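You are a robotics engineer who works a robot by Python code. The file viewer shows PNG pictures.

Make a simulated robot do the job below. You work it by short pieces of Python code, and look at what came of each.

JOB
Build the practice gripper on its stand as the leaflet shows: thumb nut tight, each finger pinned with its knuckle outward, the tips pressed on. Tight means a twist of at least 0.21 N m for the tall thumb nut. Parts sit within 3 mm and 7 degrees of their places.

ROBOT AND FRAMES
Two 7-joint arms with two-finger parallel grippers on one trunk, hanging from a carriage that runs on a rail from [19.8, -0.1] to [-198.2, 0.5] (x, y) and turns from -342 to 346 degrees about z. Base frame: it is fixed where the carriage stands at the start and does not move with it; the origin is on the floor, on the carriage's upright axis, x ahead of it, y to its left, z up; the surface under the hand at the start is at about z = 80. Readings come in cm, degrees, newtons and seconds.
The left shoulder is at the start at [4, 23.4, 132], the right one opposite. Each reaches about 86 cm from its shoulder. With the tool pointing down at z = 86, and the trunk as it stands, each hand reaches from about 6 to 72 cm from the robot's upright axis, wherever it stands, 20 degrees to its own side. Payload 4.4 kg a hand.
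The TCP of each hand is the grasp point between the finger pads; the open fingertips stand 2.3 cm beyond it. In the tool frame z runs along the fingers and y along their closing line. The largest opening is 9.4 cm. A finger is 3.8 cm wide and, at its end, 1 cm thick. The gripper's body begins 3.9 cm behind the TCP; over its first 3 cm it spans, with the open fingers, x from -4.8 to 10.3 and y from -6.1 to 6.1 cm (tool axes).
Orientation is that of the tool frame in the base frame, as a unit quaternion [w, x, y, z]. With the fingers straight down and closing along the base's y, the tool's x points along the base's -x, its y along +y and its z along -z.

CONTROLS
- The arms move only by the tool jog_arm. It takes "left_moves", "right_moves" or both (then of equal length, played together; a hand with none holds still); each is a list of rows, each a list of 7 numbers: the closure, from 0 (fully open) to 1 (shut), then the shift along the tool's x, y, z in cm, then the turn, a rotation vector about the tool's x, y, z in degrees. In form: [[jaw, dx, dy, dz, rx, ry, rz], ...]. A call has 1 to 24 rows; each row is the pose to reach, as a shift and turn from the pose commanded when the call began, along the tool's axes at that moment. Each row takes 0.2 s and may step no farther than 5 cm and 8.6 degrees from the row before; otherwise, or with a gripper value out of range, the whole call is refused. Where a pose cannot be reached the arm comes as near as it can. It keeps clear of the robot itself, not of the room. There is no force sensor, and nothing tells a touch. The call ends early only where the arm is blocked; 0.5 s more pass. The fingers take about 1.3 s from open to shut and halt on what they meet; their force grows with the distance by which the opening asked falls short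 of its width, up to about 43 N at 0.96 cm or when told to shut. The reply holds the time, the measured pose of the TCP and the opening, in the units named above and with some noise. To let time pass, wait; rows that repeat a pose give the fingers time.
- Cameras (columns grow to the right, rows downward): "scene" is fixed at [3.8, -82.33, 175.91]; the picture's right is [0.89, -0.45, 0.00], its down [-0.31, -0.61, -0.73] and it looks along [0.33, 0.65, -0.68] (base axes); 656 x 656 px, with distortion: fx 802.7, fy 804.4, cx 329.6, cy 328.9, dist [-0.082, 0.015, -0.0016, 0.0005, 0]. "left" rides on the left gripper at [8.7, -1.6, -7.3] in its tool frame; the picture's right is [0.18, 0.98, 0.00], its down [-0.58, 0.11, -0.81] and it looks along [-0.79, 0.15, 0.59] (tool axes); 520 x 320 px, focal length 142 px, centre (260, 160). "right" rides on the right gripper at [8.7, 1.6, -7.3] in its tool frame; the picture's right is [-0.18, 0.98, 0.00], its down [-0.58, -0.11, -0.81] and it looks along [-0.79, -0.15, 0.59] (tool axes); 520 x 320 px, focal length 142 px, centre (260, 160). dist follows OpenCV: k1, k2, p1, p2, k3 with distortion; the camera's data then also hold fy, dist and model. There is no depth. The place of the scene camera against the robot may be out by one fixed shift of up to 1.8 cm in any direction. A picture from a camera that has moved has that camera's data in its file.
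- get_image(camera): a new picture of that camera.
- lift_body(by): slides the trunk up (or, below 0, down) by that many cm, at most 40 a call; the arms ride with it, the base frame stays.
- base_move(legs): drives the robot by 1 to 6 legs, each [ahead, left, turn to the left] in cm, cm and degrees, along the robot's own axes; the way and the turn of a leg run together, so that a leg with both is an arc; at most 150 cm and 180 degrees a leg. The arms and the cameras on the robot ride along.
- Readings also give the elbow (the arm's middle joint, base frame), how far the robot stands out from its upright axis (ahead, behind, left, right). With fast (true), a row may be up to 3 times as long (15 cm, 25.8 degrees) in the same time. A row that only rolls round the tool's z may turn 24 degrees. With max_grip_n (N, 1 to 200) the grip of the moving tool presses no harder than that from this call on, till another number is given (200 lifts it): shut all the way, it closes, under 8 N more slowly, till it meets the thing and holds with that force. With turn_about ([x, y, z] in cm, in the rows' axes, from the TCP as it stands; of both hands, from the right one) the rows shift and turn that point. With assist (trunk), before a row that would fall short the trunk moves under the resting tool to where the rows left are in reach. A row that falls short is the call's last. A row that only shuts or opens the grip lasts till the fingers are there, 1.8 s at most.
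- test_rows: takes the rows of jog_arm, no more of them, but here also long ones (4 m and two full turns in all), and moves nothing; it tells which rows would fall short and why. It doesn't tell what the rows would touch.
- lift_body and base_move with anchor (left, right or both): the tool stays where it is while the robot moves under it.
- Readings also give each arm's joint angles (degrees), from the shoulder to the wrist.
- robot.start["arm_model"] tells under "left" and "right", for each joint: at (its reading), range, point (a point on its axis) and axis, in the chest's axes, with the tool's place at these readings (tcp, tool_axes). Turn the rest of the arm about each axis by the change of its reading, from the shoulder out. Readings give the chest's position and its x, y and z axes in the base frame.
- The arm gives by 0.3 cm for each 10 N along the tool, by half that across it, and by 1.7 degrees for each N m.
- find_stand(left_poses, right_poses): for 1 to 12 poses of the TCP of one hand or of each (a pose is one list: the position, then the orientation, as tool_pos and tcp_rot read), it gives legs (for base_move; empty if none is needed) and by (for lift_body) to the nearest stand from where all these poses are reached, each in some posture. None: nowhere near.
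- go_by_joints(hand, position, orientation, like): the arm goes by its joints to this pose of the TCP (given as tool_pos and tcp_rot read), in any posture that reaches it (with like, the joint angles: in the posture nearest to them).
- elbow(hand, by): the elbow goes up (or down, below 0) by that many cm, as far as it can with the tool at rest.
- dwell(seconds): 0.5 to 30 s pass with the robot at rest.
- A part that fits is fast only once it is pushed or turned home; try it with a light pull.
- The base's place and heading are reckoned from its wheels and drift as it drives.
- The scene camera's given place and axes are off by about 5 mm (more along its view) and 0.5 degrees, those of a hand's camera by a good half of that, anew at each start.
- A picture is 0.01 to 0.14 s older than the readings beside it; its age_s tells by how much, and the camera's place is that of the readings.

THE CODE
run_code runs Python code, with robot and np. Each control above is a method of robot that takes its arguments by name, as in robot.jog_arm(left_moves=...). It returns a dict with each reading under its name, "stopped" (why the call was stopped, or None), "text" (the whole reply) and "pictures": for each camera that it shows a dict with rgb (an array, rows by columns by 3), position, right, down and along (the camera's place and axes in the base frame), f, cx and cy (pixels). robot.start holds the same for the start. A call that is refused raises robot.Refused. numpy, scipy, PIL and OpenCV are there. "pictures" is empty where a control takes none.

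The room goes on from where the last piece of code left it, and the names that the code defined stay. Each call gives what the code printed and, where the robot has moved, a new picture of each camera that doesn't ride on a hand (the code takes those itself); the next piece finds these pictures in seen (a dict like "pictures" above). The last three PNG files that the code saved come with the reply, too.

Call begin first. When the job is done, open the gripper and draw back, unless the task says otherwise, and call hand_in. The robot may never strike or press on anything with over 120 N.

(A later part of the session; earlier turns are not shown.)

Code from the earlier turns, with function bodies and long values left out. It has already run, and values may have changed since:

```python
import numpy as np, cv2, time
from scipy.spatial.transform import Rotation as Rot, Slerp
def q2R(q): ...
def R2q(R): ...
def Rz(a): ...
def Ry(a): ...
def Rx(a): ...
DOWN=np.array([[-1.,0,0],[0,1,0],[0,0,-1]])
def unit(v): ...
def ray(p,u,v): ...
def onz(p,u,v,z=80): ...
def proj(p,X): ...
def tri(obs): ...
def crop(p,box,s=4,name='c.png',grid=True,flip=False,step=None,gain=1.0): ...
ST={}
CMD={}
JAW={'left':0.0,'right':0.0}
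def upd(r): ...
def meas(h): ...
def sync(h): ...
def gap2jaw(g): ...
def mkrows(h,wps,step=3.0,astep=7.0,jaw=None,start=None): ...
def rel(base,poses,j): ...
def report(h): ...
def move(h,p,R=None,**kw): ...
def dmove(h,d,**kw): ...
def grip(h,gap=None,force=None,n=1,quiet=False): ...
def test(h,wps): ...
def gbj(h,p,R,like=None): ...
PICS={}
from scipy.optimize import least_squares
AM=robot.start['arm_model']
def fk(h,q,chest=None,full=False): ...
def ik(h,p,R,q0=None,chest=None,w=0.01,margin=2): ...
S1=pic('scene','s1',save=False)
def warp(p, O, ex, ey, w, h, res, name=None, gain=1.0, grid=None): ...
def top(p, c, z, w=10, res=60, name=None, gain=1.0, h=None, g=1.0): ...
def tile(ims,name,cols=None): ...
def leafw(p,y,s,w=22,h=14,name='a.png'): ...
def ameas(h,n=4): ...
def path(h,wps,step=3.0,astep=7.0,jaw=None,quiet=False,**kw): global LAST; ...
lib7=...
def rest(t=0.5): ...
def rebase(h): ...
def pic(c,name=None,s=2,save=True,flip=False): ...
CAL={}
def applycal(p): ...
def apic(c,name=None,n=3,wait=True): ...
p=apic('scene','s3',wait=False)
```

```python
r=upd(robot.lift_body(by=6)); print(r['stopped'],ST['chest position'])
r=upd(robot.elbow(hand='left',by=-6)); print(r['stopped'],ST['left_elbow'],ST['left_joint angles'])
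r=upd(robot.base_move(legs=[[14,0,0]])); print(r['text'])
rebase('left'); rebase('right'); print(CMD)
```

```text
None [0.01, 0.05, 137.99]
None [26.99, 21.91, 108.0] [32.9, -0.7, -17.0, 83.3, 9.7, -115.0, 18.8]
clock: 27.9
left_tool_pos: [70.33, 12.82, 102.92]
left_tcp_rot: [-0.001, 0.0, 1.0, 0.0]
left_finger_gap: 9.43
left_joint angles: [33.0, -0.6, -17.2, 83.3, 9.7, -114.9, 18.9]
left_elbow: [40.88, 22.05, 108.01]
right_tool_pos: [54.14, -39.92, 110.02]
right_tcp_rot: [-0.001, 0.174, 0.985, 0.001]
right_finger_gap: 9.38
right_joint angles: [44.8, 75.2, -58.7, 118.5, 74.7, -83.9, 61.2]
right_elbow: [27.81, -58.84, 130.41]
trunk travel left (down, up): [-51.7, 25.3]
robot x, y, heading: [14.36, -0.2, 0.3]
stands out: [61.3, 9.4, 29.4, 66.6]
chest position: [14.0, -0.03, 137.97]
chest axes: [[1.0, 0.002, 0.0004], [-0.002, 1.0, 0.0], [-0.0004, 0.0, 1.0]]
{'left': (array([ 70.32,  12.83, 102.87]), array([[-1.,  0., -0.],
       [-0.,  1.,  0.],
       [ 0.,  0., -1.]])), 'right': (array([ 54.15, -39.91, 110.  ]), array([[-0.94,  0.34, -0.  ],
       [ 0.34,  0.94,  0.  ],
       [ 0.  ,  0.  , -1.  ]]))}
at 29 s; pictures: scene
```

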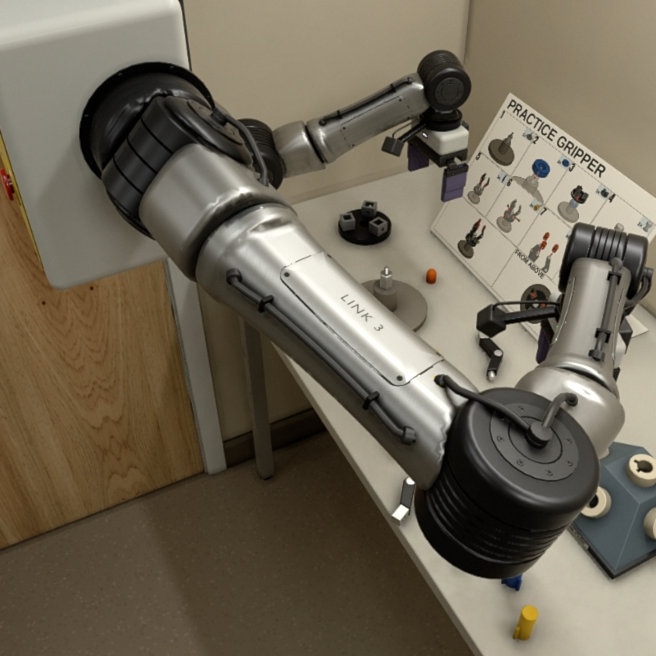

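```python
lib8=r'''
def jac(h,q):
    m=AM[h]; R=np.eye(3); t=np.zeros(3); pts=[];axs=[]
    for i in range(7):
        a=unit(m['axis'][i]); p=np.array(m['point'][i])
        pts.append(R@p+t); axs.append(R@a)
        Ri=Rot.from_rotvec(a*np.radians(q[i]-m['at'][i])).as_matrix()
        t=t+R@(p-Ri@p); R=R@Ri
    C=np.array(ST['chest position'])
    P=R@np.array(m['tcp'])+t; RR=R@np.array(m['tool_axes']).T
    J=np.array([np.r_[np.cross(a,P-p),20*a] for a,p in zip(axs,pts)]).T
    return P+C,RR,J,[p+C for p in pts]
def ikstep(h,q,p,R,it=12):
    rg=np.array(AM[h]['range']); q=np.array(q,float)
    for k in range(it):
        P,RR,J,pts=jac(h,q)
        e=np.r_[p-P,20*Rot.from_matrix(R@RR.T).as_rotvec()]
        if np.linalg.norm(e)<0.02: break
        free=np.ones(7,bool)
        for _ in range(3):
            Jf=J*free
            dq=np.degrees(Jf.T@np.linalg.solve(Jf@Jf.T+0.5*np.eye(6),e))
            bad=((q+dq<rg[:,0])&(q<=rg[:,0]+.01))|((q+dq>rg[:,1])&(q>=rg[:,1]-.01))
            if not (bad&free).any(): break
            free&=~bad
        s=min(1,15/max(1e-9,abs(dq).max()))
        q=np.clip(q+dq*s,rg[:,0],rg[:,1])
    return q,float(np.linalg.norm(e)),pts
def sim(h,wps,q=None,start=None,verbose=True):
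    q=np.array(ST[h+'_joint angles'] if q is None else q,float)
    out=[]
    for p,R in mkrows(h,wps,3,7,start=start):
        q,e,pts=ikstep(h,q,p,R); out.append((q,e,pts[3],pts[5]))
    E=np.array([o[2] for o in out])
    if verbose: print('sim',h,'maxerr %.2f'%max(o[1] for o in out),'elbow y',E[:,1].min().round(1),E[:,1].max().round(1),'zmin',E[:,2].min().round(1),'end q',q.round(0),'elbow',E[-1].round(0))
    return out
def elbow_bad(E,m=0): return E[1]>39-m or (E[1]>33-m and E[0]<36 and E[2]<117) or (E[2]<95+m and E[0]>28)
CHEST0=None
def path(h,wps,step=3.0,astep=7.0,jaw=None,quiet=False,**kw):
    global LAST
    if jaw is not None: JAW[h]=jaw
    poses=mkrows(h,wps,step,astep)
    n=24
    big=np.linalg.norm(poses[-1][0]-CMD[h][0])>2 or len(poses)>2
    if big:
        s=sim(h,wps,verbose=False)
        if any(elbow_bad(o[2],6) for o in s): n=max(2,int(5/step))
    while poses:
        ch,poses=poses[:n],poses[n:]
        c0=np.array(ST['chest position']); E0=np.array(ST[h+'_elbow'])
        r=upd(robot.jog_arm(**{h+'_moves':rel(CMD[h],ch,JAW[h])},**kw)); LAST=r
        CMD[h]=ch[-1]
        odd=[l for l in r['text'].split('\n') if not any(l.startswith(k) for k in ('clock','left_','right_','trunk travel','robot x','stands out','chest','left joints allow','right joints allow'))]
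        if odd: print(odd)
        if r['stopped'] or 'short' in r['text']:
            print('STOPPED',r['stopped']); report(h); sync(h); raise RuntimeError('move not completed')
        E=np.array(ST[h+'_elbow'])
        if elbow_bad(E) and (E[1]>E0[1]+.3 or E[2]<E0[2]-.3):
            report(h); raise RuntimeError('elbow guard %s'%E)
    if not quiet: report(h)
    return True
def report(h):
    p,R=meas(h); pc,Rc=CMD[h]
    e=Rot.from_matrix(R@Rc.T).as_rotvec(degrees=True)
    print(h[0].upper(),p,'err',p-pc,'rerr',e.round(1),'gap',ST[h+'_finger_gap'],'J',[int(round(x)) for x in ST[h+'_joint angles']],'E',[int(round(x)) for x in ST[h+'_elbow']])
CAMT={'left':np.array([8.7,-1.6,-7.3]),'right':np.array([8.7,1.6,-7.3])}
def look(h,T,R,dist,ang=19,side=0):
    d=unit([-np.sin(np.radians(ang)),np.sin(np.radians(side))+(0.06 if h=='left' else -0.06),np.cos(np.radians(ang))])
    return np.array(T,float)-dist*R@d-R@CAMT[h],R
def ori(yaw,pitch=0,roll=0):
    # roll: turn of the hand about the vertical before pitching; pitch>0 points the fingers along the yaw direction
    return Rz(yaw)@Ry(-pitch)@Rz(roll)@DOWN
'''
open('lib8.py','w').write(lib8); exec(lib8)
sim('left',[((68,28,103),DOWN)])
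move('left',(68,28,103),DOWN)
B=np.array([50,-11,82.5])
wps=[look('right',B,ori(y),21) for y in (0,-50,-100,-50,0,50,100,150,195)]
for w in wps: print(w[0])
s=sim('right',wps)
```

```text
sim left maxerr 0.00 elbow y 25.3 34.7 zmin 108.0 end q [  29.   19.  -14.   91.   25. -115.   15.] elbow [ 38.  35. 108.]
L [ 68.13  27.81 103.05] err [ 0.13 -0.19  0.05] rerr [-0.   0.1 -0. ] gap 9.43 J [29, 18, -14, 91, 25, -115, 15] E [38, 34, 108]
[ 51.88 -11.34  95.02]
[ 50.94 -12.66  95.02]
[ 49.34 -12.79  95.02]
[ 50.94 -12.66  95.02]
[ 51.88 -11.34  95.02]
[51.47 -9.78 95.02]
[50.01 -9.09 95.02]
[48.55 -9.77 95.02]
[ 48.1  -11.15  95.02]
sim right maxerr 0.02 elbow y -58.2 -39.8 zmin 106.8 end q [  72.   31. -118.  117.   56.  -66.  -97.] elbow [ 49. -40. 126.]
at 31 s; pictures: scene
```

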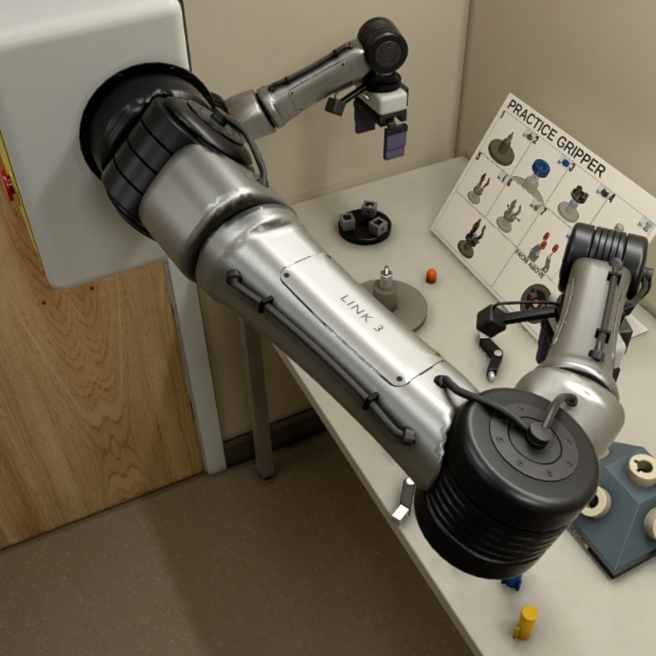

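```python
ims=[]
RV=[]
for y in (0,-50,-100,50,100,150,195):
    if y==50: move('right',*look('right',B,ori(-20),21),quiet=True)
    move('right',*look('right',B,ori(y),21))
    p=apic('right',f'rc{y}'); RV.append(p)
    ims.append(top(p,(50,-10),82.5,w=20,res=18,g=2))
tile(ims,'a.png',4)
```

```text
R [ 51.91 -11.12  94.74] err [ 0.03  0.22 -0.28] rerr [ 0.2 -0.   0. ] gap 9.38 J [40, 34, -76, 111, 47, -90, 72] E [40, -42, 113]
R [ 50.9  -12.61  94.95] err [-0.04  0.05 -0.07] rerr [-0.  -0.4 -0.1] gap 9.38 J [30, 33, -64, 114, 41, -96, 116] E [36, -42, 110]
R [ 49.38 -12.7   94.95] err [ 0.04  0.09 -0.07] rerr [0.2 0.1 0.2] gap 9.38 J [20, 30, -52, 116, 34, -102, 159] E [31, -40, 106]
R [51.29 -9.75 94.99] err [-0.18  0.03 -0.03] rerr [-0.  -0.3  0.2] gap 9.38 J [49, 33, -87, 112, 50, -85, 30] E [43, -41, 116]
R [49.95 -8.95 94.93] err [-0.06  0.14 -0.09] rerr [-0.1 -0.1  0.3] gap 9.38 J [57, 32, -98, 113, 53, -80, -13] E [46, -41, 119]
R [48.52 -9.72 94.89] err [-0.03  0.05 -0.13] rerr [ 0.  -0.4  0.3] gap 9.38 J [64, 32, -109, 116, 54, -73, -57] E [48, -41, 122]
R [ 48.09 -11.05  94.92] err [-0.01  0.1  -0.1 ] rerr [ 0.  -0.2  0.2] gap 9.38 J [71, 31, -118, 117, 55, -66, -97] E [49, -40, 126]
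at 52 s; pictures: scene, a.png
```

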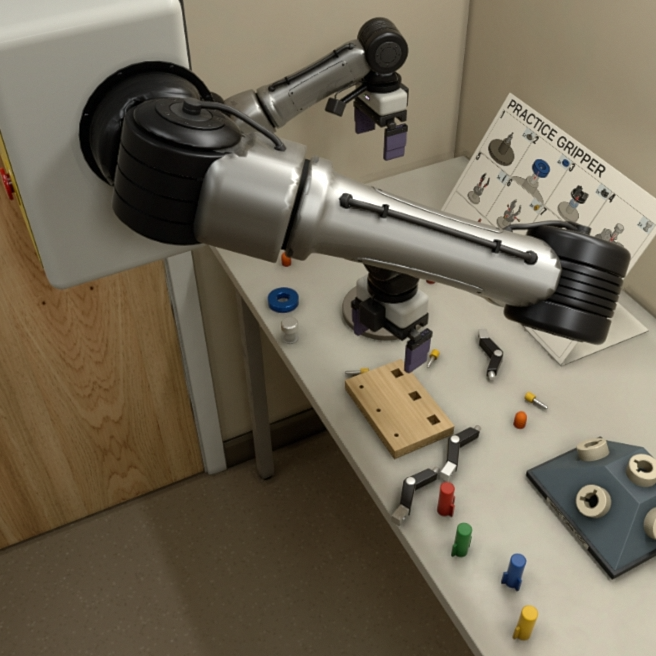

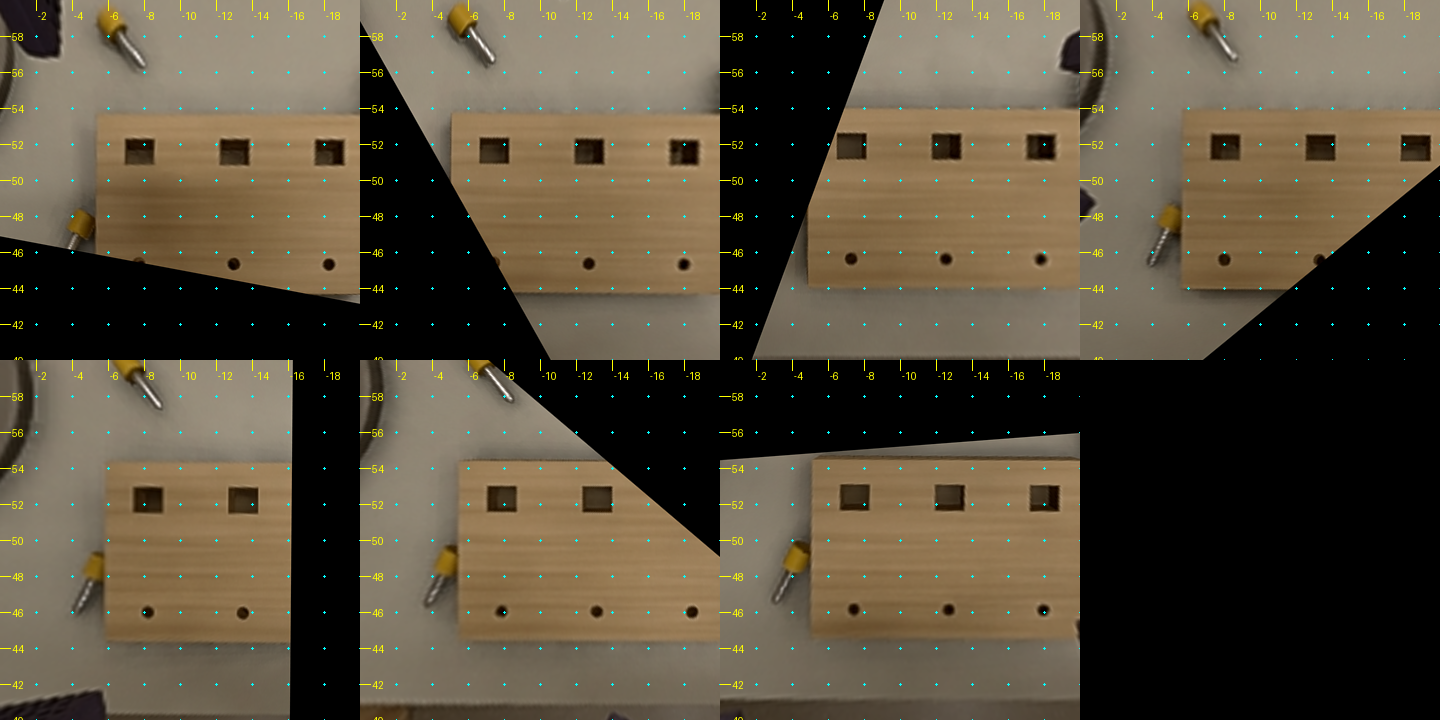

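```python
lib9=r'''
def gpts(gap=9.4):
    P=[]
    for s in (-1,1):
        for x in (-1.9,0,1.9):
            for z,t in ((2.3,1.0),(0.3,1.4),(-1.8,2.0),(-3.9,2.2)):
                P+=[(x,s*gap/2,z),(x,s*(gap/2+t),z)]
    for x in (-4.8,0,4.8):
        for y in (-6.1,0,6.1):
            for z in (-3.9,-6.9,-10): P.append((x,y,z))
    for y in (-3.5,3.5):
        for z in (-5,-9.5):
            for x in (7,10.8): P.append((x,y,z))
    for a in range(0,360,45):
        for z in (-12,-16.2,-21): P.append((5.5*np.cos(np.radians(a)),5.5*np.sin(np.radians(a)),z))
    return np.array(P,float)
def lowest(p,R,gap=9.4): return float((gpts(gap)@R.T+p)[:,2].min())
'''
open('lib9.py','w').write(lib9); exec(lib9)
B=np.array([49,-12.7,82.5])
views=[(ori(10,30,170),19,25),(ori(50,40,150),20,30),(ori(50,35,90),20,25),(ori(90),17,30),(ori(50,30,0),22,25),(ori(0,25,0),22,20),(ori(20,25,-70),20,25),(ori(-30),17,30),(ori(0),22,42)]
wps=[look('right',B,R,d,a) for R,d,a in views]
for w in wps: print(w[0],lowest(*w))
s=sim('right',wps)
print(min(lowest(*w) for w in mkrows('right',wps)))
```

```text
[ 43.52 -13.08  90.77] 87.3447301549617
[ 45.74 -17.04  91.  ] 86.34374354103184
[ 45.03 -17.02  91.57] 86.41884378859307
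[ 49.58 -12.48  89.9 ] 87.59600282401944
[ 44.84 -18.09  93.12] 90.18218523990276
[ 44.44 -12.98  95.09] 92.20167255961161
[ 44.6  -14.71  92.16] 87.53782836992065
[ 48.9  -13.31  89.9 ] 87.59600282401944
[ 43.01 -12.98  91.52] 89.21983684483583
sim right maxerr 0.02 elbow y -53.3 -40.5 zmin 107.1 end q [ 21.  36. -68. 120.  33. -93.  71.] elbow [ 31. -43. 109.]
85.89035722827875
at 52 s; pictures: none, as the robot has not moved
```

```python
ims=[]
for k,w in enumerate(wps):
    move('right',w[0]+[0,0,0.7],w[1])
    p=apic('right',f'rcb{k}'); RV.append(p)
    ims.append(top(p,(49,-12.7),82.5,w=20,res=16,g=2))
tile(ims,'a.png',5)
```

```text
R [ 43.52 -12.92  91.3 ] err [-0.    0.16 -0.17] rerr [ 0.1 -0.5  0.1] gap 9.38 J [53, 37, -120, 125, 2, -78, -65] E [43, -44, 118]
R [ 45.7  -16.97  91.68] err [-0.04  0.07 -0.02] rerr [-0.   0.1  0.1] gap 9.38 J [60, 52, -125, 121, -14, -37, -72] E [39, -51, 124]
R [ 44.9  -16.98  92.13] err [-0.13  0.04 -0.14] rerr [ 0.1  0.1 -0.2] gap 9.38 J [48, 55, -109, 124, 4, -40, -34] E [35, -53, 121]
R [ 49.34 -12.36  90.69] err [-0.24  0.12  0.09] rerr [-0.2 -0.2 -0.2] gap 9.38 J [51, 36, -97, 110, 48, -75, -7] E [43, -43, 118]
R [ 44.68 -18.06  93.74] err [-0.16  0.03 -0.08] rerr [0.2 0.  0. ] gap 9.38 J [30, 58, -83, 127, 21, -48, 32] E [30, -54, 119]
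R [ 44.31 -12.9   95.83] err [-0.13  0.08  0.04] rerr [ 0.1 -0.2  0.1] gap 9.38 J [19, 39, -72, 131, 5, -92, 76] E [29, -45, 109]
R [ 44.66 -14.68  92.89] err [0.06 0.03 0.03] rerr [ 0.  0. -0.] gap 9.38 J [2, 39, -52, 127, 8, -77, 112] E [21, -45, 107]
R [ 48.85 -13.24  90.52] err [-0.05  0.07 -0.08] rerr [-0.  -0.1  0.2] gap 9.38 J [20, 31, -58, 111, 33, -94, 90] E [31, -41, 107]
R [ 42.89 -12.99  91.96] err [-0.12 -0.01 -0.26] rerr [-0.1 -0.3  0.3] gap 9.38 J [21, 36, -68, 121, 33, -94, 71] E [31, -43, 109]
at 74 s; pictures: scene, a.png
```

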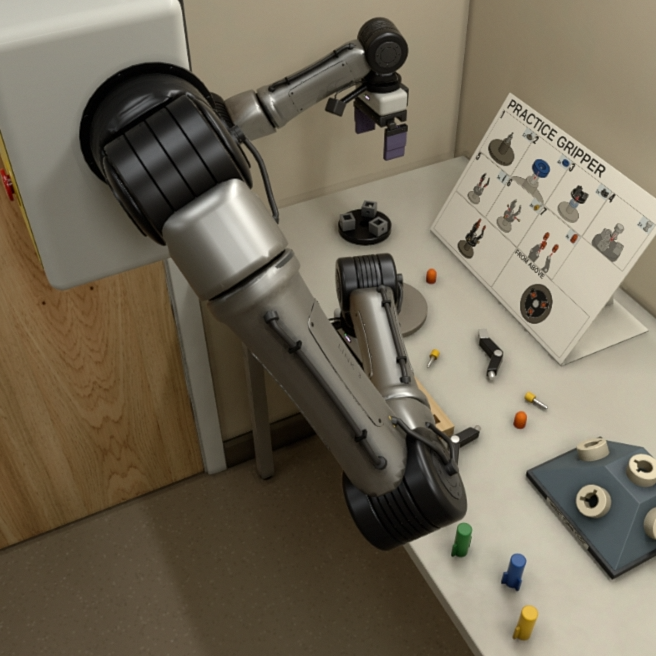

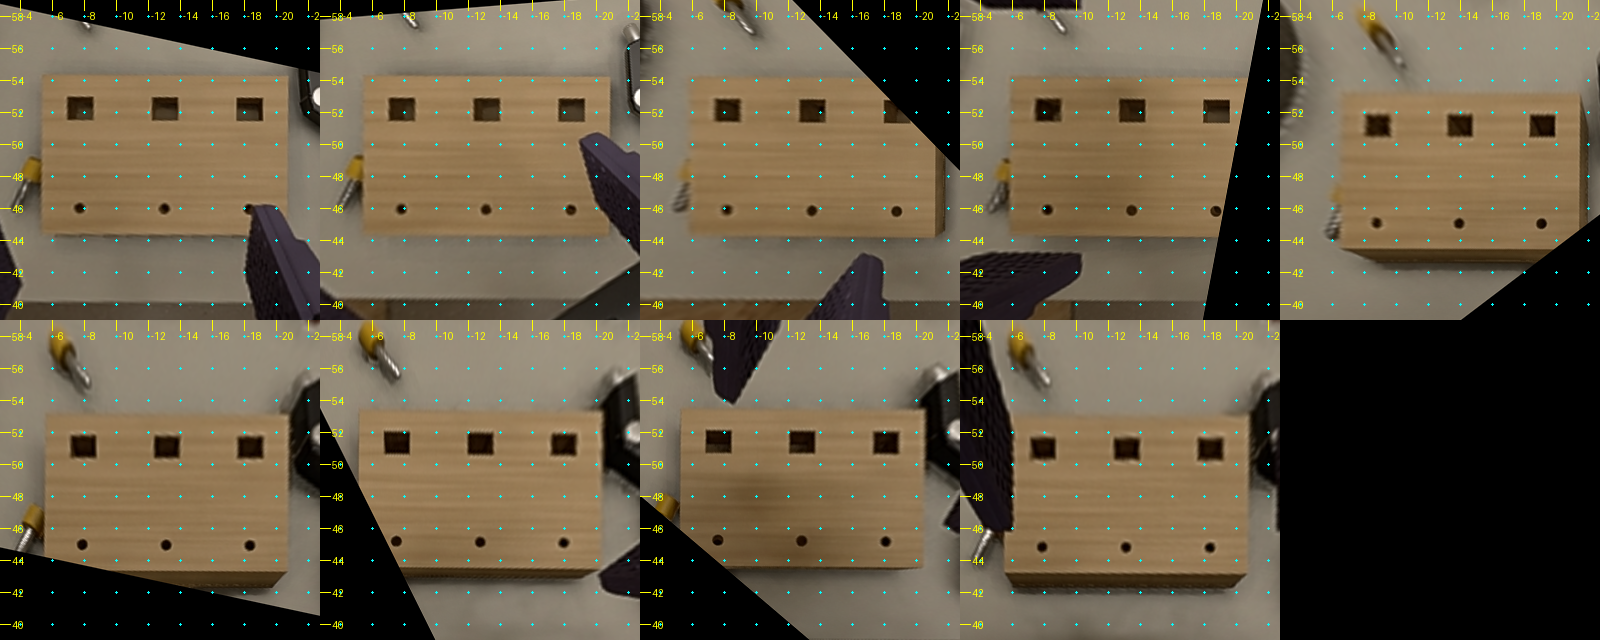

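```python
lib10=r'''
from scipy import ndimage as ndi
HOLES=[(51.9,-7.6),(51.9,-12.9),(51.9,-18.2),(45.6,-7.6),(45.6,-12.9),(45.6,-18.2)]
def findhole(p,c,z,sq):
    res=50; w=4.4
    im=np.asarray(warp(p,(c[0],c[1],z),(0,-1,0),(-1,0,0),w,w,res)).astype(float)
    g=im[...,0]
    bg=np.percentile(g,70)
    lab,n=ndi.label(g<0.68*bg)
    best=None
    for k in range(1,n+1):
        m=ndi.binary_fill_holes(lab==k); A=m.sum()/res**2
        ys,xs=np.nonzero(m)
        if xs.min()<4 or ys.min()<4 or xs.max()>m.shape[1]-5 or ys.max()>m.shape[0]-5: continue
        if (1.6<A<3.2) if sq else (0.2<A<0.6):
            ring=ndi.binary_dilation(m,iterations=14)&~ndi.binary_dilation(m,iterations=8)
            if g[ring].min()<0.7*np.median(g[ring]): continue
            # subpixel edges: half way between the wood and the inside, ray by ray
            cy,cx=ys.mean(),xs.mean(); pts=[]
            for a in np.radians(np.arange(0,360,5)):
                t=np.arange(0,80,0.5); mm=ndi.map_coordinates(m.astype(float),[cy+t*np.sin(a),cx+t*np.cos(a)],order=1)
                t0=t[np.argmax(mm<0.5)]
                tt=np.arange(max(0,t0-9),t0+9,0.25); v=ndi.map_coordinates(g,[cy+tt*np.sin(a),cx+tt*np.cos(a)],order=1)
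                d=np.clip(np.gradient(v),0,None)**2; te=(d*tt).sum()/d.sum()
                pts.append((cx+te*np.cos(a),cy+te*np.sin(a)))
            M=cv2.moments(np.array(pts,np.float32)); cx,cy=M['m10']/M['m00'],M['m01']/M['m00']
            X=np.array([c[0]-(cy-m.shape[0]/2+.5)/res,c[1]-(cx-m.shape[1]/2+.5)/res,z])
            best=(proj(p,X)[0],M['m00']/res**2)
    return best
def bundle(views,obs,cams,X0,prior=(0.3,0.3,0.3,0.3,0.3,0.3,0.3,0.7,0.7)):
    n=len(X0)
    def f(x,ret=False):
        for i,c in enumerate(cams): CAL[c]=x[9*i:9*i+9]
        X=x[9*len(cams):].reshape(n,3)
        for p in views: applycal(p)
        r=np.array([proj(views[i],X[j])[0]-uv for i,j,uv in obs])
        if ret: return r
        return np.r_[r.ravel()/0.3,np.concatenate([x[9*i:9*i+9]/np.array(prior) for i in range(len(cams))])]
    s=least_squares(f,np.r_[np.zeros(9*len(cams)),np.ravel(X0)],loss='soft_l1')
    r=f(s.x,True); sd=np.sqrt(np.diag(np.linalg.inv(s.jac.T@s.jac)))
    for i,c in enumerate(cams): print(c,s.x[9*i:9*i+9].round(3),'sd',sd[9*i:9*i+9].round(3))
    print('rms px',np.sqrt((r**2).mean()),'n',len(obs))
    return s.x[9*len(cams):].reshape(n,3),r
'''
open('lib10.py','w').write(lib10); exec(lib10)
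def getobs(V,z=82.0,H=HOLES):
    obs=[]
    for i,p in enumerate(V):
        for j,c in enumerate(H):
            b=findhole(p,c,z,j<3)
            if b is not None: obs.append((i,j,b[0]))
    return obs
obs=getobs(RV)
X,r=bundle(RV,obs,['right'],[(a,b,82) for a,b in HOLES]); print(X)
for i in range(len(RV)):
    rr=np.array([r[k] for k,o in enumerate(obs) if o[0]==i]); print(i,len(rr),rr.mean(0),rr.std(0))
```

```text
right [ 0.14  0.16 -0.17 -0.31 -0.21  0.12 -0.04 -0.63 -0.37] sd [0.06 0.06 0.09 0.21 0.2  0.11 0.28 0.39 0.53]
rms px 0.4940603630186157 n 84
[[ 52.09  -7.57  81.95]
 [ 52.04 -13.09  81.95]
 [ 52.01 -18.6   81.94]
 [ 45.56  -7.51  81.95]
 [ 45.52 -13.02  81.94]
 [ 45.45 -18.55  81.95]]
0 5 [-0.38  0.09] [0.12 0.11]
1 5 [0.32 0.05] [0.07 0.07]
2 5 [ 0.46 -0.36] [0.12 0.12]
3 4 [ 0.12 -0.1 ] [0.03 0.14]
4 4 [0.45 1.45] [0.2  0.38]
5 5 [-0.97 -0.19] [0.06 0.12]
6 6 [0.3  0.21] [0.12 0.11]
7 5 [-0.06  0.79] [0.12 0.06]
8 6 [-0.63 -0.13] [0.11 0.23]
9 5 [ 0.  -0.9] [0.05 0.11]
10 5 [ 0.58 -1.2 ] [0.09 0.1 ]
11 6 [-0.11  0.28] [0.07 0.17]
12 6 [-0.03 -0.05] [0.1  0.07]
13 5 [-0.4  -0.06] [0.11 0.08]
14 6 [-0.03 -0.02] [0.11 0.11]
15 6 [0.07 0.25] [0.05 0.13]
at 74 s; pictures: none, as the robot has not moved
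```

```python
def mount(V):
    T=[];Q=[]
    for p in V:
        w=p['raw']; P,R=p['tcp']
        T.append(R.T@(w['position']-P)); Q.append(R.T@np.stack([w['right'],w['down'],w['along']],1))
    Rm=Rot.from_matrix(Q).mean()
    print(np.mean(T,0).round(3),np.std(T,0).round(3),(Rot.from_matrix(Q)*Rm.inv()).as_rotvec(degrees=True).std(0))
    return np.mean(T,0),Rm.as_matrix()
MOUNT={'right':mount(RV)}
def withpose(p,a):
    q=dict(p); w=dict(p['raw']); t,Rm=MOUNT[p['cam']]
    Rc=np.stack([w['right'],w['down'],w['along']],1)
    Rt=Rc@Rm.T; Pt=w['position']-Rt@t
    P,R=p['cmd']
    P2=Pt+(P-Pt)*a[0]; R2=Rot.from_rotvec(Rot.from_matrix(R@Rt.T).as_rotvec()*a[1]).as_matrix()@Rt
    w['position']=P2+R2@t; w['right'],w['down'],w['along']=(R2@Rm).T
    q['raw']=w; return q
for a in [(0,0),(1,1),(.5,.5),(0,1),(1,0),(.5,1)]:
    V=[withpose(p,a) for p in RV]; print(a); X_,r=bundle(V,obs,['right'],X)
```

```text
[ 8.73  1.65 -7.28] [0.06 0.1  0.07] [0.11 0.09 0.09]
(0, 0)
right [ 0.14  0.16 -0.17 -0.31 -0.21  0.12 -0.04 -0.63 -0.37] sd [0.06 0.06 0.09 0.21 0.2  0.11 0.28 0.39 0.53]
rms px 0.4940602922202248 n 84
(1, 1)
right [ 0.08  0.17  0.08  0.12  0.22 -0.07  0.04 -0.42 -0.54] sd [0.06 0.06 0.08 0.2  0.21 0.12 0.29 0.39 0.52]
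rms px 0.48189390263590276 n 84
(0.5, 0.5)
right [ 0.1   0.11 -0.02 -0.19 -0.07  0.11  0.02 -0.62 -0.51] sd [0.05 0.05 0.07 0.19 0.18 0.11 0.28 0.37 0.51]
rms px 0.2901339815581664 n 84
(0, 1)
right [ 0.06  0.19 -0.22 -0.31  0.05  0.23 -0.05 -0.43 -0.51] sd [0.06 0.06 0.09 0.23 0.2  0.12 0.29 0.38 0.6 ]
rms px 0.5076224817859255 n 84
(1, 0)
right [ 0.21  0.14  0.15  0.03 -0.12 -0.07  0.05 -0.29 -0.18] sd [0.05 0.06 0.07 0.19 0.19 0.12 0.29 0.38 0.47]
rms px 0.4734409854661736 n 84
(0.5, 1)
right [ 0.05  0.12 -0.05 -0.19  0.08  0.15  0.01 -0.58 -0.63] sd [0.06 0.06 0.08 0.21 0.19 0.12 0.28 0.38 0.54]
rms px 0.3238459029835947 n 84
at 74 s; pictures: none, as the robot has not moved
```

```python
def blend(p,wp,wr):
    w=p['raw0'] if 'raw0' in p else p['raw']; t,Rm=MOUNT[p['cam']]
    Rc=np.stack([w['right'],w['down'],w['along']],1)
    Rt=Rc@Rm.T
    R2=Rot.from_matrix([Rt,p['tcp'][1],p['cmd'][1]]).mean(weights=np.array(wr)+1e-9).as_matrix()
    Ps=np.array([w['position']-R2@t,p['tcp'][0],p['cmd'][0]]); P2=np.array(wp)@Ps/sum(wp)
    q=dict(p); q['raw0']=w; w=dict(w)
    w['position']=P2+R2@t; w['right'],w['down'],w['along']=(R2@Rm).T
    q['raw']=w; q['pose']=(P2,R2); return q
for wp,wr in [((0,1,0),(0,1,0)),((1,1,0),(1,1,0)),((1,1,1),(1,1,1)),((0,1,1),(0,1,1)),((1,2,1),(1,2,1)),((1,2,1),(1,2,0)),((1,4,1),(1,4,1))]:
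    V=[blend(p,wp,wr) for p in RV]; print(wp,wr); X_,r=bundle(V,obs,['right'],X)
print(np.array([p['tcp'][0]-p['cmd'][0] for p in RV]).mean(0),np.array([p['tcp'][0]-p['cmd'][0] for p in RV]).std(0))
```

```text
(0, 1, 0) (0, 1, 0)
right [-0.08  0.21 -0.18 -0.44  0.69 -0.3   0.01 -0.69  0.23] sd [0.06 0.05 0.08 0.21 0.23 0.12 0.28 0.4  0.55]
rms px 0.4559803695942173 n 84
(1, 1, 0) (1, 1, 0)
right [ 0.02  0.18 -0.16 -0.43  0.14 -0.01 -0.01 -0.83  0.1 ] sd [0.05 0.05 0.08 0.2  0.18 0.1  0.28 0.34 0.48]
rms px 0.2979984268174864 n 84
(1, 1, 1) (1, 1, 1)
right [ 0.03  0.15 -0.07 -0.29  0.17  0.    0.01 -0.69 -0.16] sd [0.05 0.05 0.07 0.19 0.17 0.09 0.27 0.33 0.45]
rms px 0.206689432677922 n 84
(0, 1, 1) (0, 1, 1)
right [-0.02  0.21 -0.05 -0.15  0.45 -0.08  0.04 -0.54 -0.07] sd [0.05 0.05 0.07 0.18 0.2  0.1  0.28 0.37 0.46]
rms px 0.3094956213050063 n 84
(1, 2, 1) (1, 2, 1)
right [-0.01  0.18 -0.1  -0.33  0.31 -0.04  0.02 -0.69 -0.02] sd [0.05 0.05 0.07 0.19 0.18 0.1  0.27 0.33 0.46]
rms px 0.23600537398288174 n 84
(1, 2, 1) (1, 2, 0)
right [ 0.01  0.19 -0.08 -0.3   0.27 -0.08  0.02 -0.72  0.07] sd [0.05 0.05 0.07 0.18 0.18 0.1  0.27 0.34 0.46]
rms px 0.26814949617487993 n 84
(1, 4, 1) (1, 4, 1)
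right [-0.04  0.19 -0.13 -0.37  0.44 -0.12  0.03 -0.69  0.09] sd [0.05 0.05 0.07 0.2  0.2  0.1  0.28 0.34 0.48]
rms px 0.29628607261317214 n 84
[-0.04  0.08 -0.06] [0.08 0.06 0.1 ]
at 74 s; pictures: none, as the robot has not moved
```

```python
for i in range(5):
    r=upd(robot.jog_arm(right_moves=[[0,0,0,0,0,0,0]])); p=pic('right',save=False)
    print(r['right_tool_pos'],r['right_tcp_rot'],r['right_joint angles'],r['left_tool_pos'],p['position'],list(r['pictures'].keys()))
print()
for i in range(4):
    r=upd(robot.jog_arm(left_moves=[[0,0,0,0.4*(-1)**i,0,0,0]])); p=pic('right',save=False)
    print(r['right_tool_pos'],r['right_tcp_rot'],r['right_joint angles'],r['left_tool_pos'],p['position'])
print()
for i in range(8):
    r=upd(robot.jog_arm(right_moves=[[0,0,0,-0.05,0,0,0]])); p=pic('right',save=False)
    print(r['right_tool_pos'],r['right_tcp_rot'],r['right_joint angles'],r['left_tool_pos'],p['position'])
CMD['right']=(CMD['right'][0]+[0,0,0.4],CMD['right'][1])
```

```text
[42.93, -12.99, 91.95] [0.003, -0.002, 1.0, -0.001] [21.1, 36.4, -67.5, 121.2, 32.9, -93.9, 71.0] [68.0, 27.89, 102.98] [ 34.11 -11.22  99.28] []
[42.93, -12.99, 91.95] [0.003, -0.002, 1.0, -0.001] [21.1, 36.4, -67.5, 121.2, 32.9, -93.9, 71.0] [68.0, 27.88, 102.98] [ 34.11 -11.22  99.28] []
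[42.92, -12.99, 91.95] [0.003, -0.002, 1.0, -0.001] [21.1, 36.4, -67.5, 121.2, 32.9, -93.9, 71.0] [68.0, 27.88, 102.98] [ 34.1  -11.22  99.28] []
[42.92, -12.98, 91.95] [0.003, -0.002, 1.0, -0.001] [21.1, 36.4, -67.5, 121.2, 32.9, -93.9, 71.0] [68.0, 27.88, 102.98] [ 34.1  -11.22  99.28] []
[42.92, -12.99, 91.95] [0.003, -0.002, 1.0, -0.001] [21.1, 36.4, -67.5, 121.2, 32.9, -93.9, 71.0] [68.0, 27.88, 102.98] [ 34.1  -11.22  99.28] []

[42.92, -12.99, 91.95] [0.003, -0.002, 1.0, -0.001] [21.1, 36.4, -67.5, 121.2, 32.9, -93.9, 71.0] [67.96, 28.16, 102.57] [ 34.1  -11.22  99.28]
[42.93, -12.98, 91.95] [0.003, -0.002, 1.0, -0.001] [21.1, 36.4, -67.5, 121.2, 32.9, -93.9, 71.0] [67.94, 28.04, 103.02] [ 34.11 -11.22  99.28]
[42.91, -13.0, 91.95] [0.003, -0.002, 1.0, -0.001] [21.1, 36.4, -67.5, 121.2, 32.9, -93.9, 71.0] [67.81, 27.89, 102.58] [ 34.09 -11.23  99.28]
[42.92, -12.99, 91.95] [0.003, -0.002, 1.0, -0.001] [21.1, 36.4, -67.5, 121.2, 32.9, -93.9, 71.0] [68.04, 27.99, 103.02] [ 34.1  -11.23  99.28]

[42.88, -12.89, 92.29] [0.003, -0.002, 1.0, -0.001] [21.1, 36.4, -67.4, 121.4, 33.0, -94.1, 71.0] [68.03, 28.0, 103.0] [ 34.2  -11.28  99.46]
[42.89, -12.9, 92.29] [0.003, -0.002, 1.0, -0.001] [21.1, 36.4, -67.4, 121.3, 33.0, -94.1, 71.0] [68.03, 28.0, 102.99] [ 34.21 -11.29  99.46]
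[42.94, -12.86, 92.33] [0.003, -0.002, 1.0, -0.001] [21.1, 36.4, -67.4, 121.5, 33.0, -94.2, 71.0] [68.03, 27.99, 103.0] [ 34.17 -11.24  99.54]
[43.07, -12.96, 92.34] [0.002, -0.001, 1.0, 0.0] [21.2, 36.5, -67.3, 121.4, 33.1, -94.2, 71.0] [68.04, 27.99, 103.0] [ 34.37 -11.31  99.56]
[43.06, -12.96, 92.34] [0.002, -0.001, 1.0, 0.0] [21.2, 36.5, -67.3, 121.4, 33.1, -94.2, 71.0] [68.03, 27.99, 103.0] [ 34.36 -11.31  99.56]
[42.95, -12.96, 92.38] [0.002, -0.002, 1.0, 0.0] [21.2, 36.5, -67.3, 121.6, 33.2, -94.3, 71.0] [68.03, 27.99, 103.0] [ 34.31 -11.33  99.69]
[43.17, -12.94, 92.47] [0.002, -0.002, 1.0, 0.0] [21.3, 36.5, -67.2, 121.7, 33.3, -94.5, 71.0] [68.04, 27.99, 103.0] [ 34.37 -11.39  99.71]
[43.18, -12.95, 92.47] [0.002, -0.002, 1.0, 0.0] [21.3, 36.5, -67.2, 121.7, 33.3, -94.5, 71.0] [68.04, 27.99, 103.0] [ 34.38 -11.39  99.71]
at 81 s; pictures: scene
```

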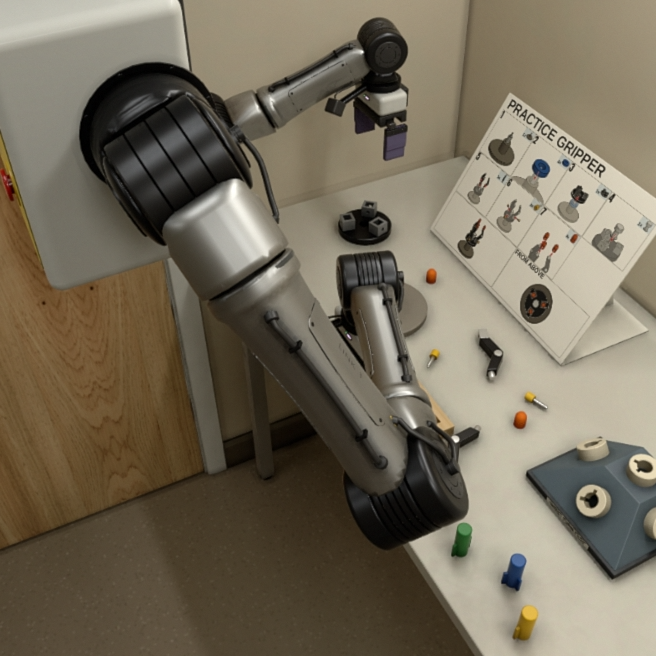

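```python
lib11=r'''
LOG=[]
def upd(r):
    for k,v in r.items():
        if k not in('pictures','text'): ST[k]=v
    if 'clock' in r: LOG.append({k:v for k,v in r.items() if k not in('pictures','text')})
    return r
def pic(c,name=None,s=2,save=True,flip=False):
    r=robot.get_image(camera=c)
    p=r['pictures'][c]
    if c!='scene': p['tcp']=meas(c); p['cmd']=CMD[c]; p['gap']=ST[c+'_finger_gap']; p['q']=ST[c+'_joint angles']; p['chest']=ST['chest position']
    p['cam']=c
    if name: PICS[name]=p
    if save:
        H,W=p['rgb'].shape[:2]
        crop(p,(0,0,W,H),s,(name or c)+'.png',flip=flip,step=20 if c!='scene' else 50)
    return p
'''
open('lib11.py','w').write(lib11); exec(lib11)
path('right',[((46,-20,102),DOWN),((56,-42,104),ori(-10))])
gbj('left',np.array((66,22,103.)),DOWN,like=ST['left_joint angles'])
views=[(ori(0),21,22),(ori(50),21,22),(ori(100),21,22),(ori(50),18,32),(ori(-20,25,70),21,25),(ori(-30,25,0),22,22),(ori(-60,30,0),22,25),(ori(-50),21,22),(ori(-100),18,30),(ori(-50,35,-90),21,25),(ori(-50,35,-150),21,28),(ori(-150),21,25),(ori(-190),21,25)]
wps=[look('left',B,R,d,a) for R,d,a in views]
for w in wps: print(w[0],lowest(*w))
s=sim('left',[((54,-8,101),DOWN)]+wps)
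print(min(lowest(*w) for w in mkrows('left',[((54,-8,101),DOWN)]+wps)))
print(np.array([o[2] for o in s])[::6].round(0))
```

```text
R [ 55.96 -41.98 103.73] err [-0.04  0.02 -0.27] rerr [ 0.2 -0.   0. ] gap 9.38 J [28, 69, -45, 109, 67, -83, 44] E [27, -57, 125]
L [ 66.05  22.03 102.86] err [ 0.05  0.03 -0.14] rerr [ 0.2 -0.2  0.1] gap 9.43 J [33, 25, -32, 96, 39, -110, 34] E [39, 38, 110]
[ 49.85 -12.36  94.64] 92.33590774159032
[ 49.28 -11.83  94.64] 92.33590774159032
[ 48.52 -11.92  94.64] 92.33590774159032
[ 48.07 -12.99  90.44] 88.13746293788472
[ 44.02 -10.92  92.94] 88.32055549093837
[44.73 -9.91 94.54] 91.65027891179514
[45.84 -6.67 93.12] 90.18218523990276
[ 49.81 -13.13  94.64] 92.33590774159032
[ 49.56 -12.51  90.76] 88.46047357837352
[44.99 -7.67 92.28] 87.1255621287334
[45.69 -8.33 92.35] 87.88405530704331
[ 49.31 -12.92  94.2 ] 91.89829731457039
[ 49.1  -13.06  94.2 ] 91.89829731457039
sim left maxerr 0.02 elbow y 8.4 36.5 zmin 100.9 end q [  72.   -7. -118.   87.   72.  -65.  -87.] elbow [ 53.  16. 125.]
86.97252852006227
[[ 39.  37. 109.]
 [ 39.  26. 107.]
 [ 36.  17. 105.]
 [ 31.  14. 104.]
 [ 27.  11. 104.]
 [ 24.   9. 104.]
 [ 27.  12. 103.]
 [ 23.  20. 101.]
 [ 30.  24. 102.]
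 [ 36.  27. 105.]
 [ 42.  28. 109.]
 [ 45.  19. 112.]
 [ 46.  21. 113.]
 [ 47.  29. 114.]
 [ 50.  27. 119.]
 [ 53.  21. 124.]
 [ 52.  18. 123.]
 [ 52.  16. 125.]]
at 86 s; pictures: scene
```

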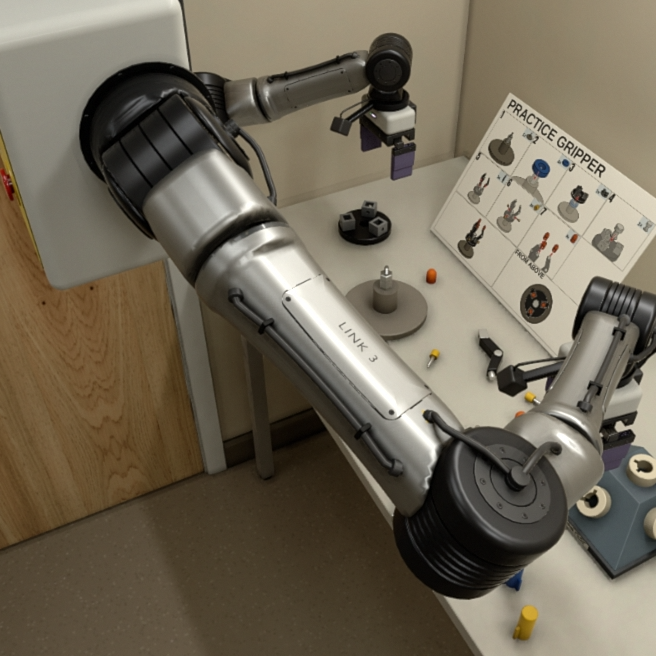

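```python
move('left',(54,-8,101),DOWN)
LV=[];ims=[]
for k,w in enumerate(wps):
    move('left',w[0]+[0,0,0.5],w[1])
    p=apic('left',f'lcb{k}'); LV.append(p)
    ims.append(top(p,(49,-12.7),81.95,w=20,res=16,g=2))
tile(ims,'a.png',5)
```

```text
L [ 54.04  -8.02 101.04] err [ 0.04 -0.02  0.04] rerr [ 0.2 -0.2  0.1] gap 9.43 J [43, 3, -71, 95, 43, -104, 77] E [44, 23, 111]
L [ 49.73 -12.39  95.01] err [-0.12 -0.03 -0.13] rerr [ 0.2 -0.2  0.1] gap 9.43 J [38, -2, -76, 88, 36, -99, 79] E [42, 19, 109]
L [ 49.44 -11.82  95.11] err [ 0.16  0.01 -0.03] rerr [-0.2  0.1 -0.1] gap 9.43 J [29, -4, -66, 90, 25, -104, 120] E [37, 18, 106]
L [ 48.63 -11.86  95.16] err [0.11 0.06 0.02] rerr [-0.2  0.1  0.1] gap 9.43 J [20, -9, -56, 91, 12, -108, 160] E [32, 15, 104]
L [ 48.27 -12.92  90.89] err [ 0.2   0.07 -0.05] rerr [ 0.1  0.2 -0.4] gap 9.43 J [28, -5, -70, 83, 25, -98, 120] E [36, 17, 106]
L [ 43.96 -10.85  93.5 ] err [-0.06  0.07  0.06] rerr [-0.3  0.  -0. ] gap 9.43 J [23, 5, -80, 105, 2, -91, 132] E [33, 24, 104]
L [44.72 -9.77 95.11] err [-0.01  0.14  0.07] rerr [-0.1 -0.3  0.1] gap 9.43 J [47, 8, -101, 108, 20, -83, 76] E [46, 26, 112]
L [45.89 -6.66 93.54] err [ 0.05  0.01 -0.08] rerr [ 0.2  0.  -0.1] gap 9.43 J [55, 16, -109, 111, 23, -59, 54] E [48, 31, 116]
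L [ 49.82 -13.23  95.17] err [ 0.01 -0.1   0.03] rerr [ 0.1 -0.2 -0.2] gap 9.43 J [62, -3, -104, 87, 62, -78, 46] E [50, 19, 120]
L [ 49.59 -12.59  91.2 ] err [ 0.03 -0.08 -0.06] rerr [-0.1 -0.2  0. ] gap 9.43 J [64, -5, -112, 83, 65, -69, -2] E [51, 18, 121]
L [45.08 -7.75 92.89] err [ 0.09 -0.08  0.11] rerr [0.1 0.3 0. ] gap 9.43 J [67, 7, -127, 110, 12, -59, 0] E [52, 25, 122]
L [45.75 -8.26 92.93] err [0.06 0.07 0.08] rerr [ 0.3 -0.1 -0.1] gap 9.43 J [70, 4, -130, 109, 13, -58, -57] E [52, 24, 123]
L [ 49.44 -12.84  94.74] err [0.13 0.08 0.04] rerr [0.1 0.  0.1] gap 9.43 J [67, -5, -111, 87, 67, -72, -50] E [52, 18, 123]
L [ 49.15 -13.11  94.77] err [ 0.05 -0.05  0.07] rerr [ 0.1 -0.1  0. ] gap 9.43 J [71, -7, -116, 87, 70, -67, -88] E [52, 16, 124]
at 121 s; pictures: scene, a.png
```

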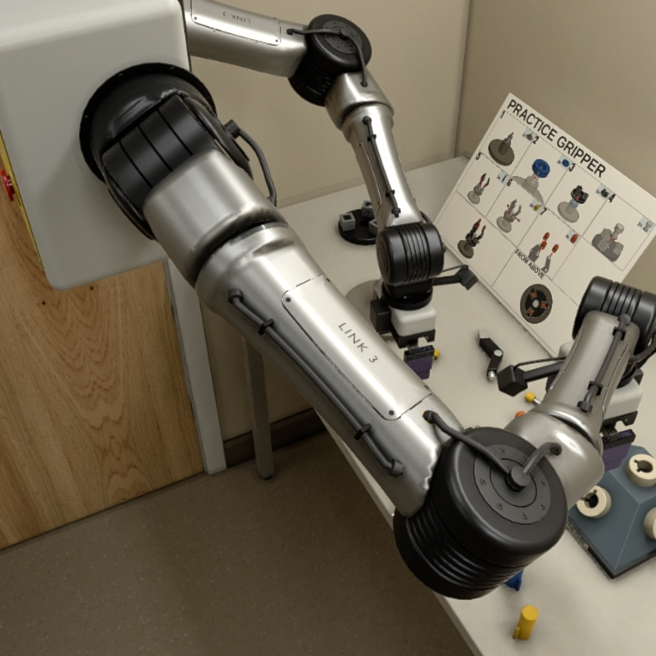

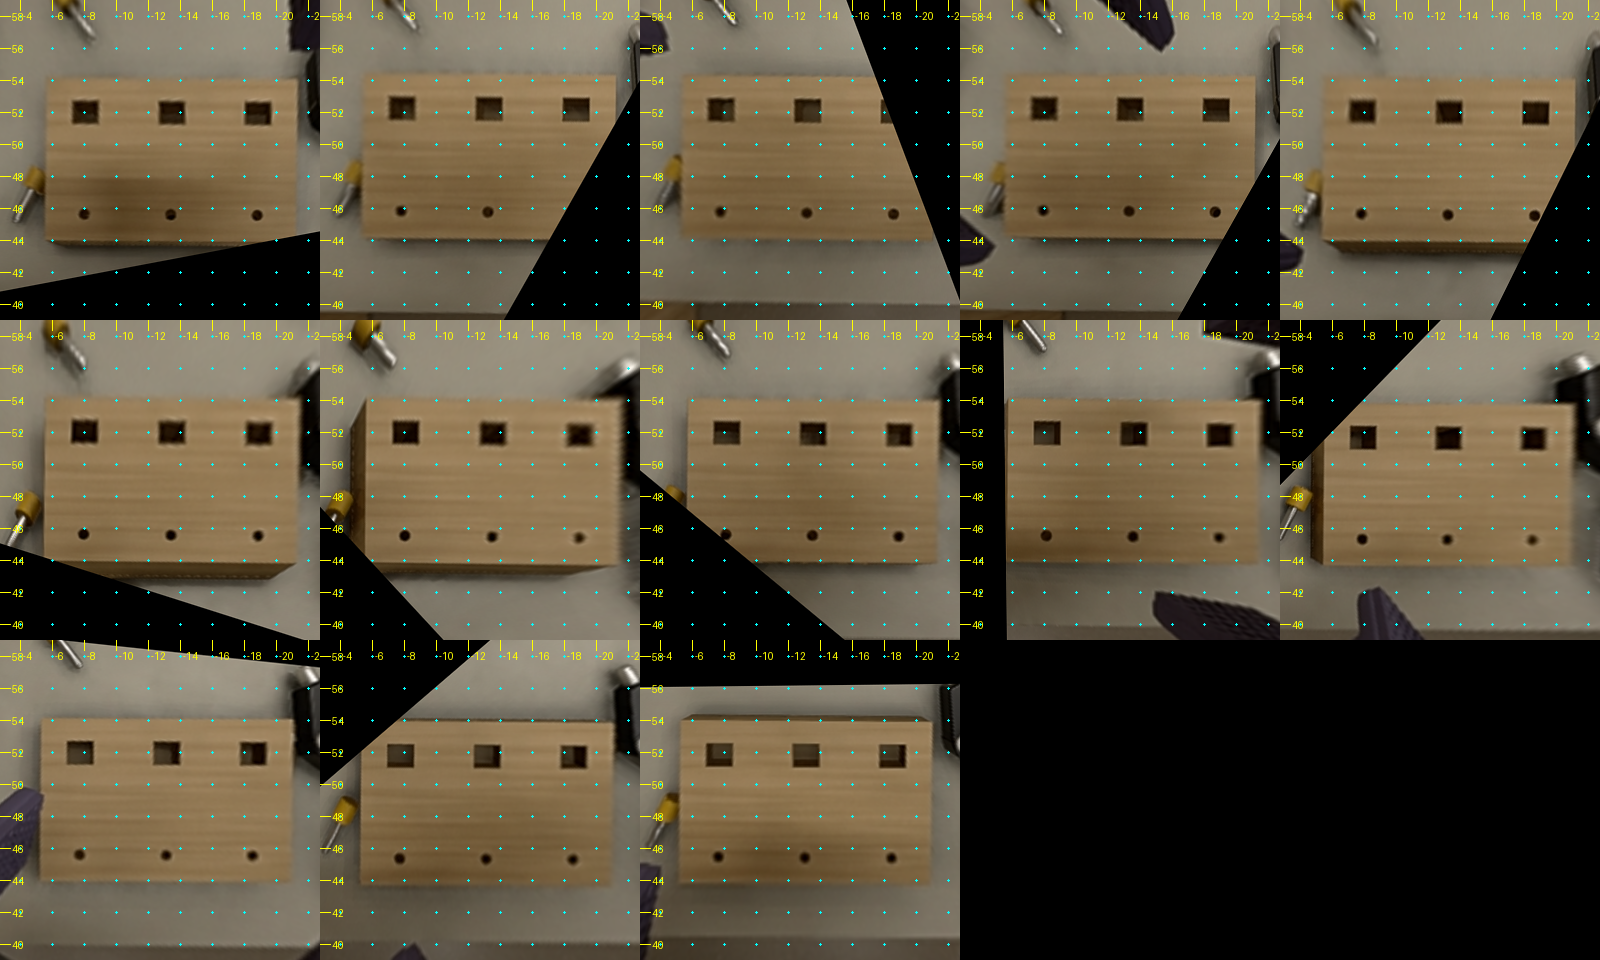

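```python
MOUNT['left']=mount(LV)
obsL=getobs(LV)
Cm=np.array([l['chest position'] for l in LOG]); print(Cm.mean(0),Cm.std(0),len(Cm))
Am=np.array([l['chest axes'] for l in LOG]); print(Am.mean(0).round(4).tolist(),Am.std(0).round(4).tolist())
CH=(Cm.mean(0),Rot.from_matrix(Am.mean(0).T).as_matrix())
for p in LV: p['fk']=fk('left',p['q'],CH)
for key in ('tcp','cmd'):
    D=np.array([p[key][0]-p['fk'][0] for p in LV]); E=np.array([Rot.from_matrix(p[key][1]@p['fk'][1].T).as_rotvec(degrees=True) for p in LV]); print(key,D.mean(0),D.std(0),E.mean(0),E.std(0))
def blend(p,wp,wr=None):
    wr=wr or wp
    w=p['raw0'] if 'raw0' in p else p['raw']; t,Rm=MOUNT[p['cam']]
    Rc=np.stack([w['right'],w['down'],w['along']],1)
    Rt=Rc@Rm.T; F=p.get('fk',p['cmd'])
    R2=Rot.from_matrix([Rt,p['tcp'][1],p['cmd'][1],F[1]]).mean(weights=np.array(wr)+1e-9).as_matrix()
    Ps=np.array([w['position']-R2@t,p['tcp'][0],p['cmd'][0],F[0]]); P2=np.array(wp)@Ps/sum(wp)
    q=dict(p); q['raw0']=w; w=dict(w)
    w['position']=P2+R2@t; w['right'],w['down'],w['along']=(R2@Rm).T
    q['raw']=w; q['pose']=(P2,R2); return q
for wp in [(1,0,0,0),(0,1,0,0),(0,0,1,0),(0,0,0,1),(1,1,1,0),(1,1,1,1),(1,1,1,3),(1,1,0,3)]:
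    V=[blend(p,wp) for p in LV]; print(wp); X_,r=bundle(V,obsL,['left'],X); print(X_.mean(0))
print(X.mean(0))
```

```text
[ 8.71 -1.66 -7.2 ] [0.14 0.09 0.09] [0.07 0.08 0.06]
[ 14.04   0.01 137.99] [0.04 0.06 0.05] 34
[[1.0, 0.002, -0.0], [-0.002, 1.0, 0.0], [0.0, -0.0, 1.0]] [[0.0, 0.0, 0.0001], [0.0, 0.0, 0.0001], [0.0001, 0.0001, 0.0]]
tcp [-0.01 -0.01 -0.01] [0.05 0.04 0.11] [ 0.03  0.01 -0.01] [0.08 0.08 0.07]
cmd [-0.06 -0.04 -0.02] [0.08 0.05 0.08] [-0.02  0.   -0.04] [0.13 0.14 0.12]
(1, 0, 0, 0)
left [ 0.09 -0.3  -0.26 -0.76  0.06  0.    0.02 -0.46  0.3 ] sd [0.08 0.08 0.16 0.32 0.26 0.2  0.29 0.48 0.64]
rms px 0.5298595870174823 n 74
[ 48.73 -13.29  81.86]
(0, 1, 0, 0)
left [ 0.17 -0.01 -0.53 -0.41 -0.04  0.02  0.05 -0.19 -0.19] sd [0.07 0.06 0.14 0.26 0.24 0.17 0.29 0.39 0.54]
rms px 0.3705628712669913 n 74
[ 48.72 -13.14  81.95]
(0, 0, 1, 0)
left [ 0.07  0.44 -0.81  0.17  0.04  0.47 -0.07 -0.18 -0.44] sd [0.07 0.07 0.15 0.24 0.24 0.21 0.3  0.41 0.56]
rms px 0.41459407812295984 n 74
[ 48.64 -13.16  82.06]
(0, 0, 0, 1)
left [ 0.12 -0.04 -0.34 -0.11  0.03  0.24 -0.04 -0.29 -0.38] sd [0.07 0.06 0.12 0.21 0.24 0.2  0.29 0.41 0.52]
rms px 0.3099120600813844 n 74
[ 48.75 -13.12  81.89]
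(1, 1, 1, 0)
left [ 0.09 -0.03 -0.39 -0.28  0.07  0.18  0.05 -0.31 -0.2 ] sd [0.06 0.06 0.13 0.23 0.24 0.17 0.29 0.38 0.51]
rms px 0.2722400469068617 n 74
[ 48.7  -13.2   81.96]
(1, 1, 1, 1)
left [ 0.1  -0.03 -0.37 -0.24  0.06  0.2   0.02 -0.29 -0.25] sd [0.06 0.06 0.13 0.23 0.24 0.17 0.29 0.38 0.5 ]
rms px 0.2409992463719707 n 74
[ 48.71 -13.18  81.95]
(1, 1, 1, 3)
left [ 0.1  -0.03 -0.37 -0.19  0.06  0.21  0.   -0.3  -0.3 ] sd [0.06 0.06 0.12 0.22 0.24 0.17 0.28 0.38 0.5 ]
rms px 0.23913128303690875 n 74
[ 48.72 -13.16  81.92]
(1, 1, 0, 3)
left [ 0.12 -0.11 -0.33 -0.33  0.03  0.16  0.01 -0.29 -0.17] sd [0.07 0.06 0.13 0.24 0.24 0.17 0.28 0.39 0.52]
rms px 0.27129226558989117 n 74
[ 48.74 -13.16  81.89]
[ 48.78 -13.06  81.95]
at 121 s; pictures: none, as the robot has not moved
```

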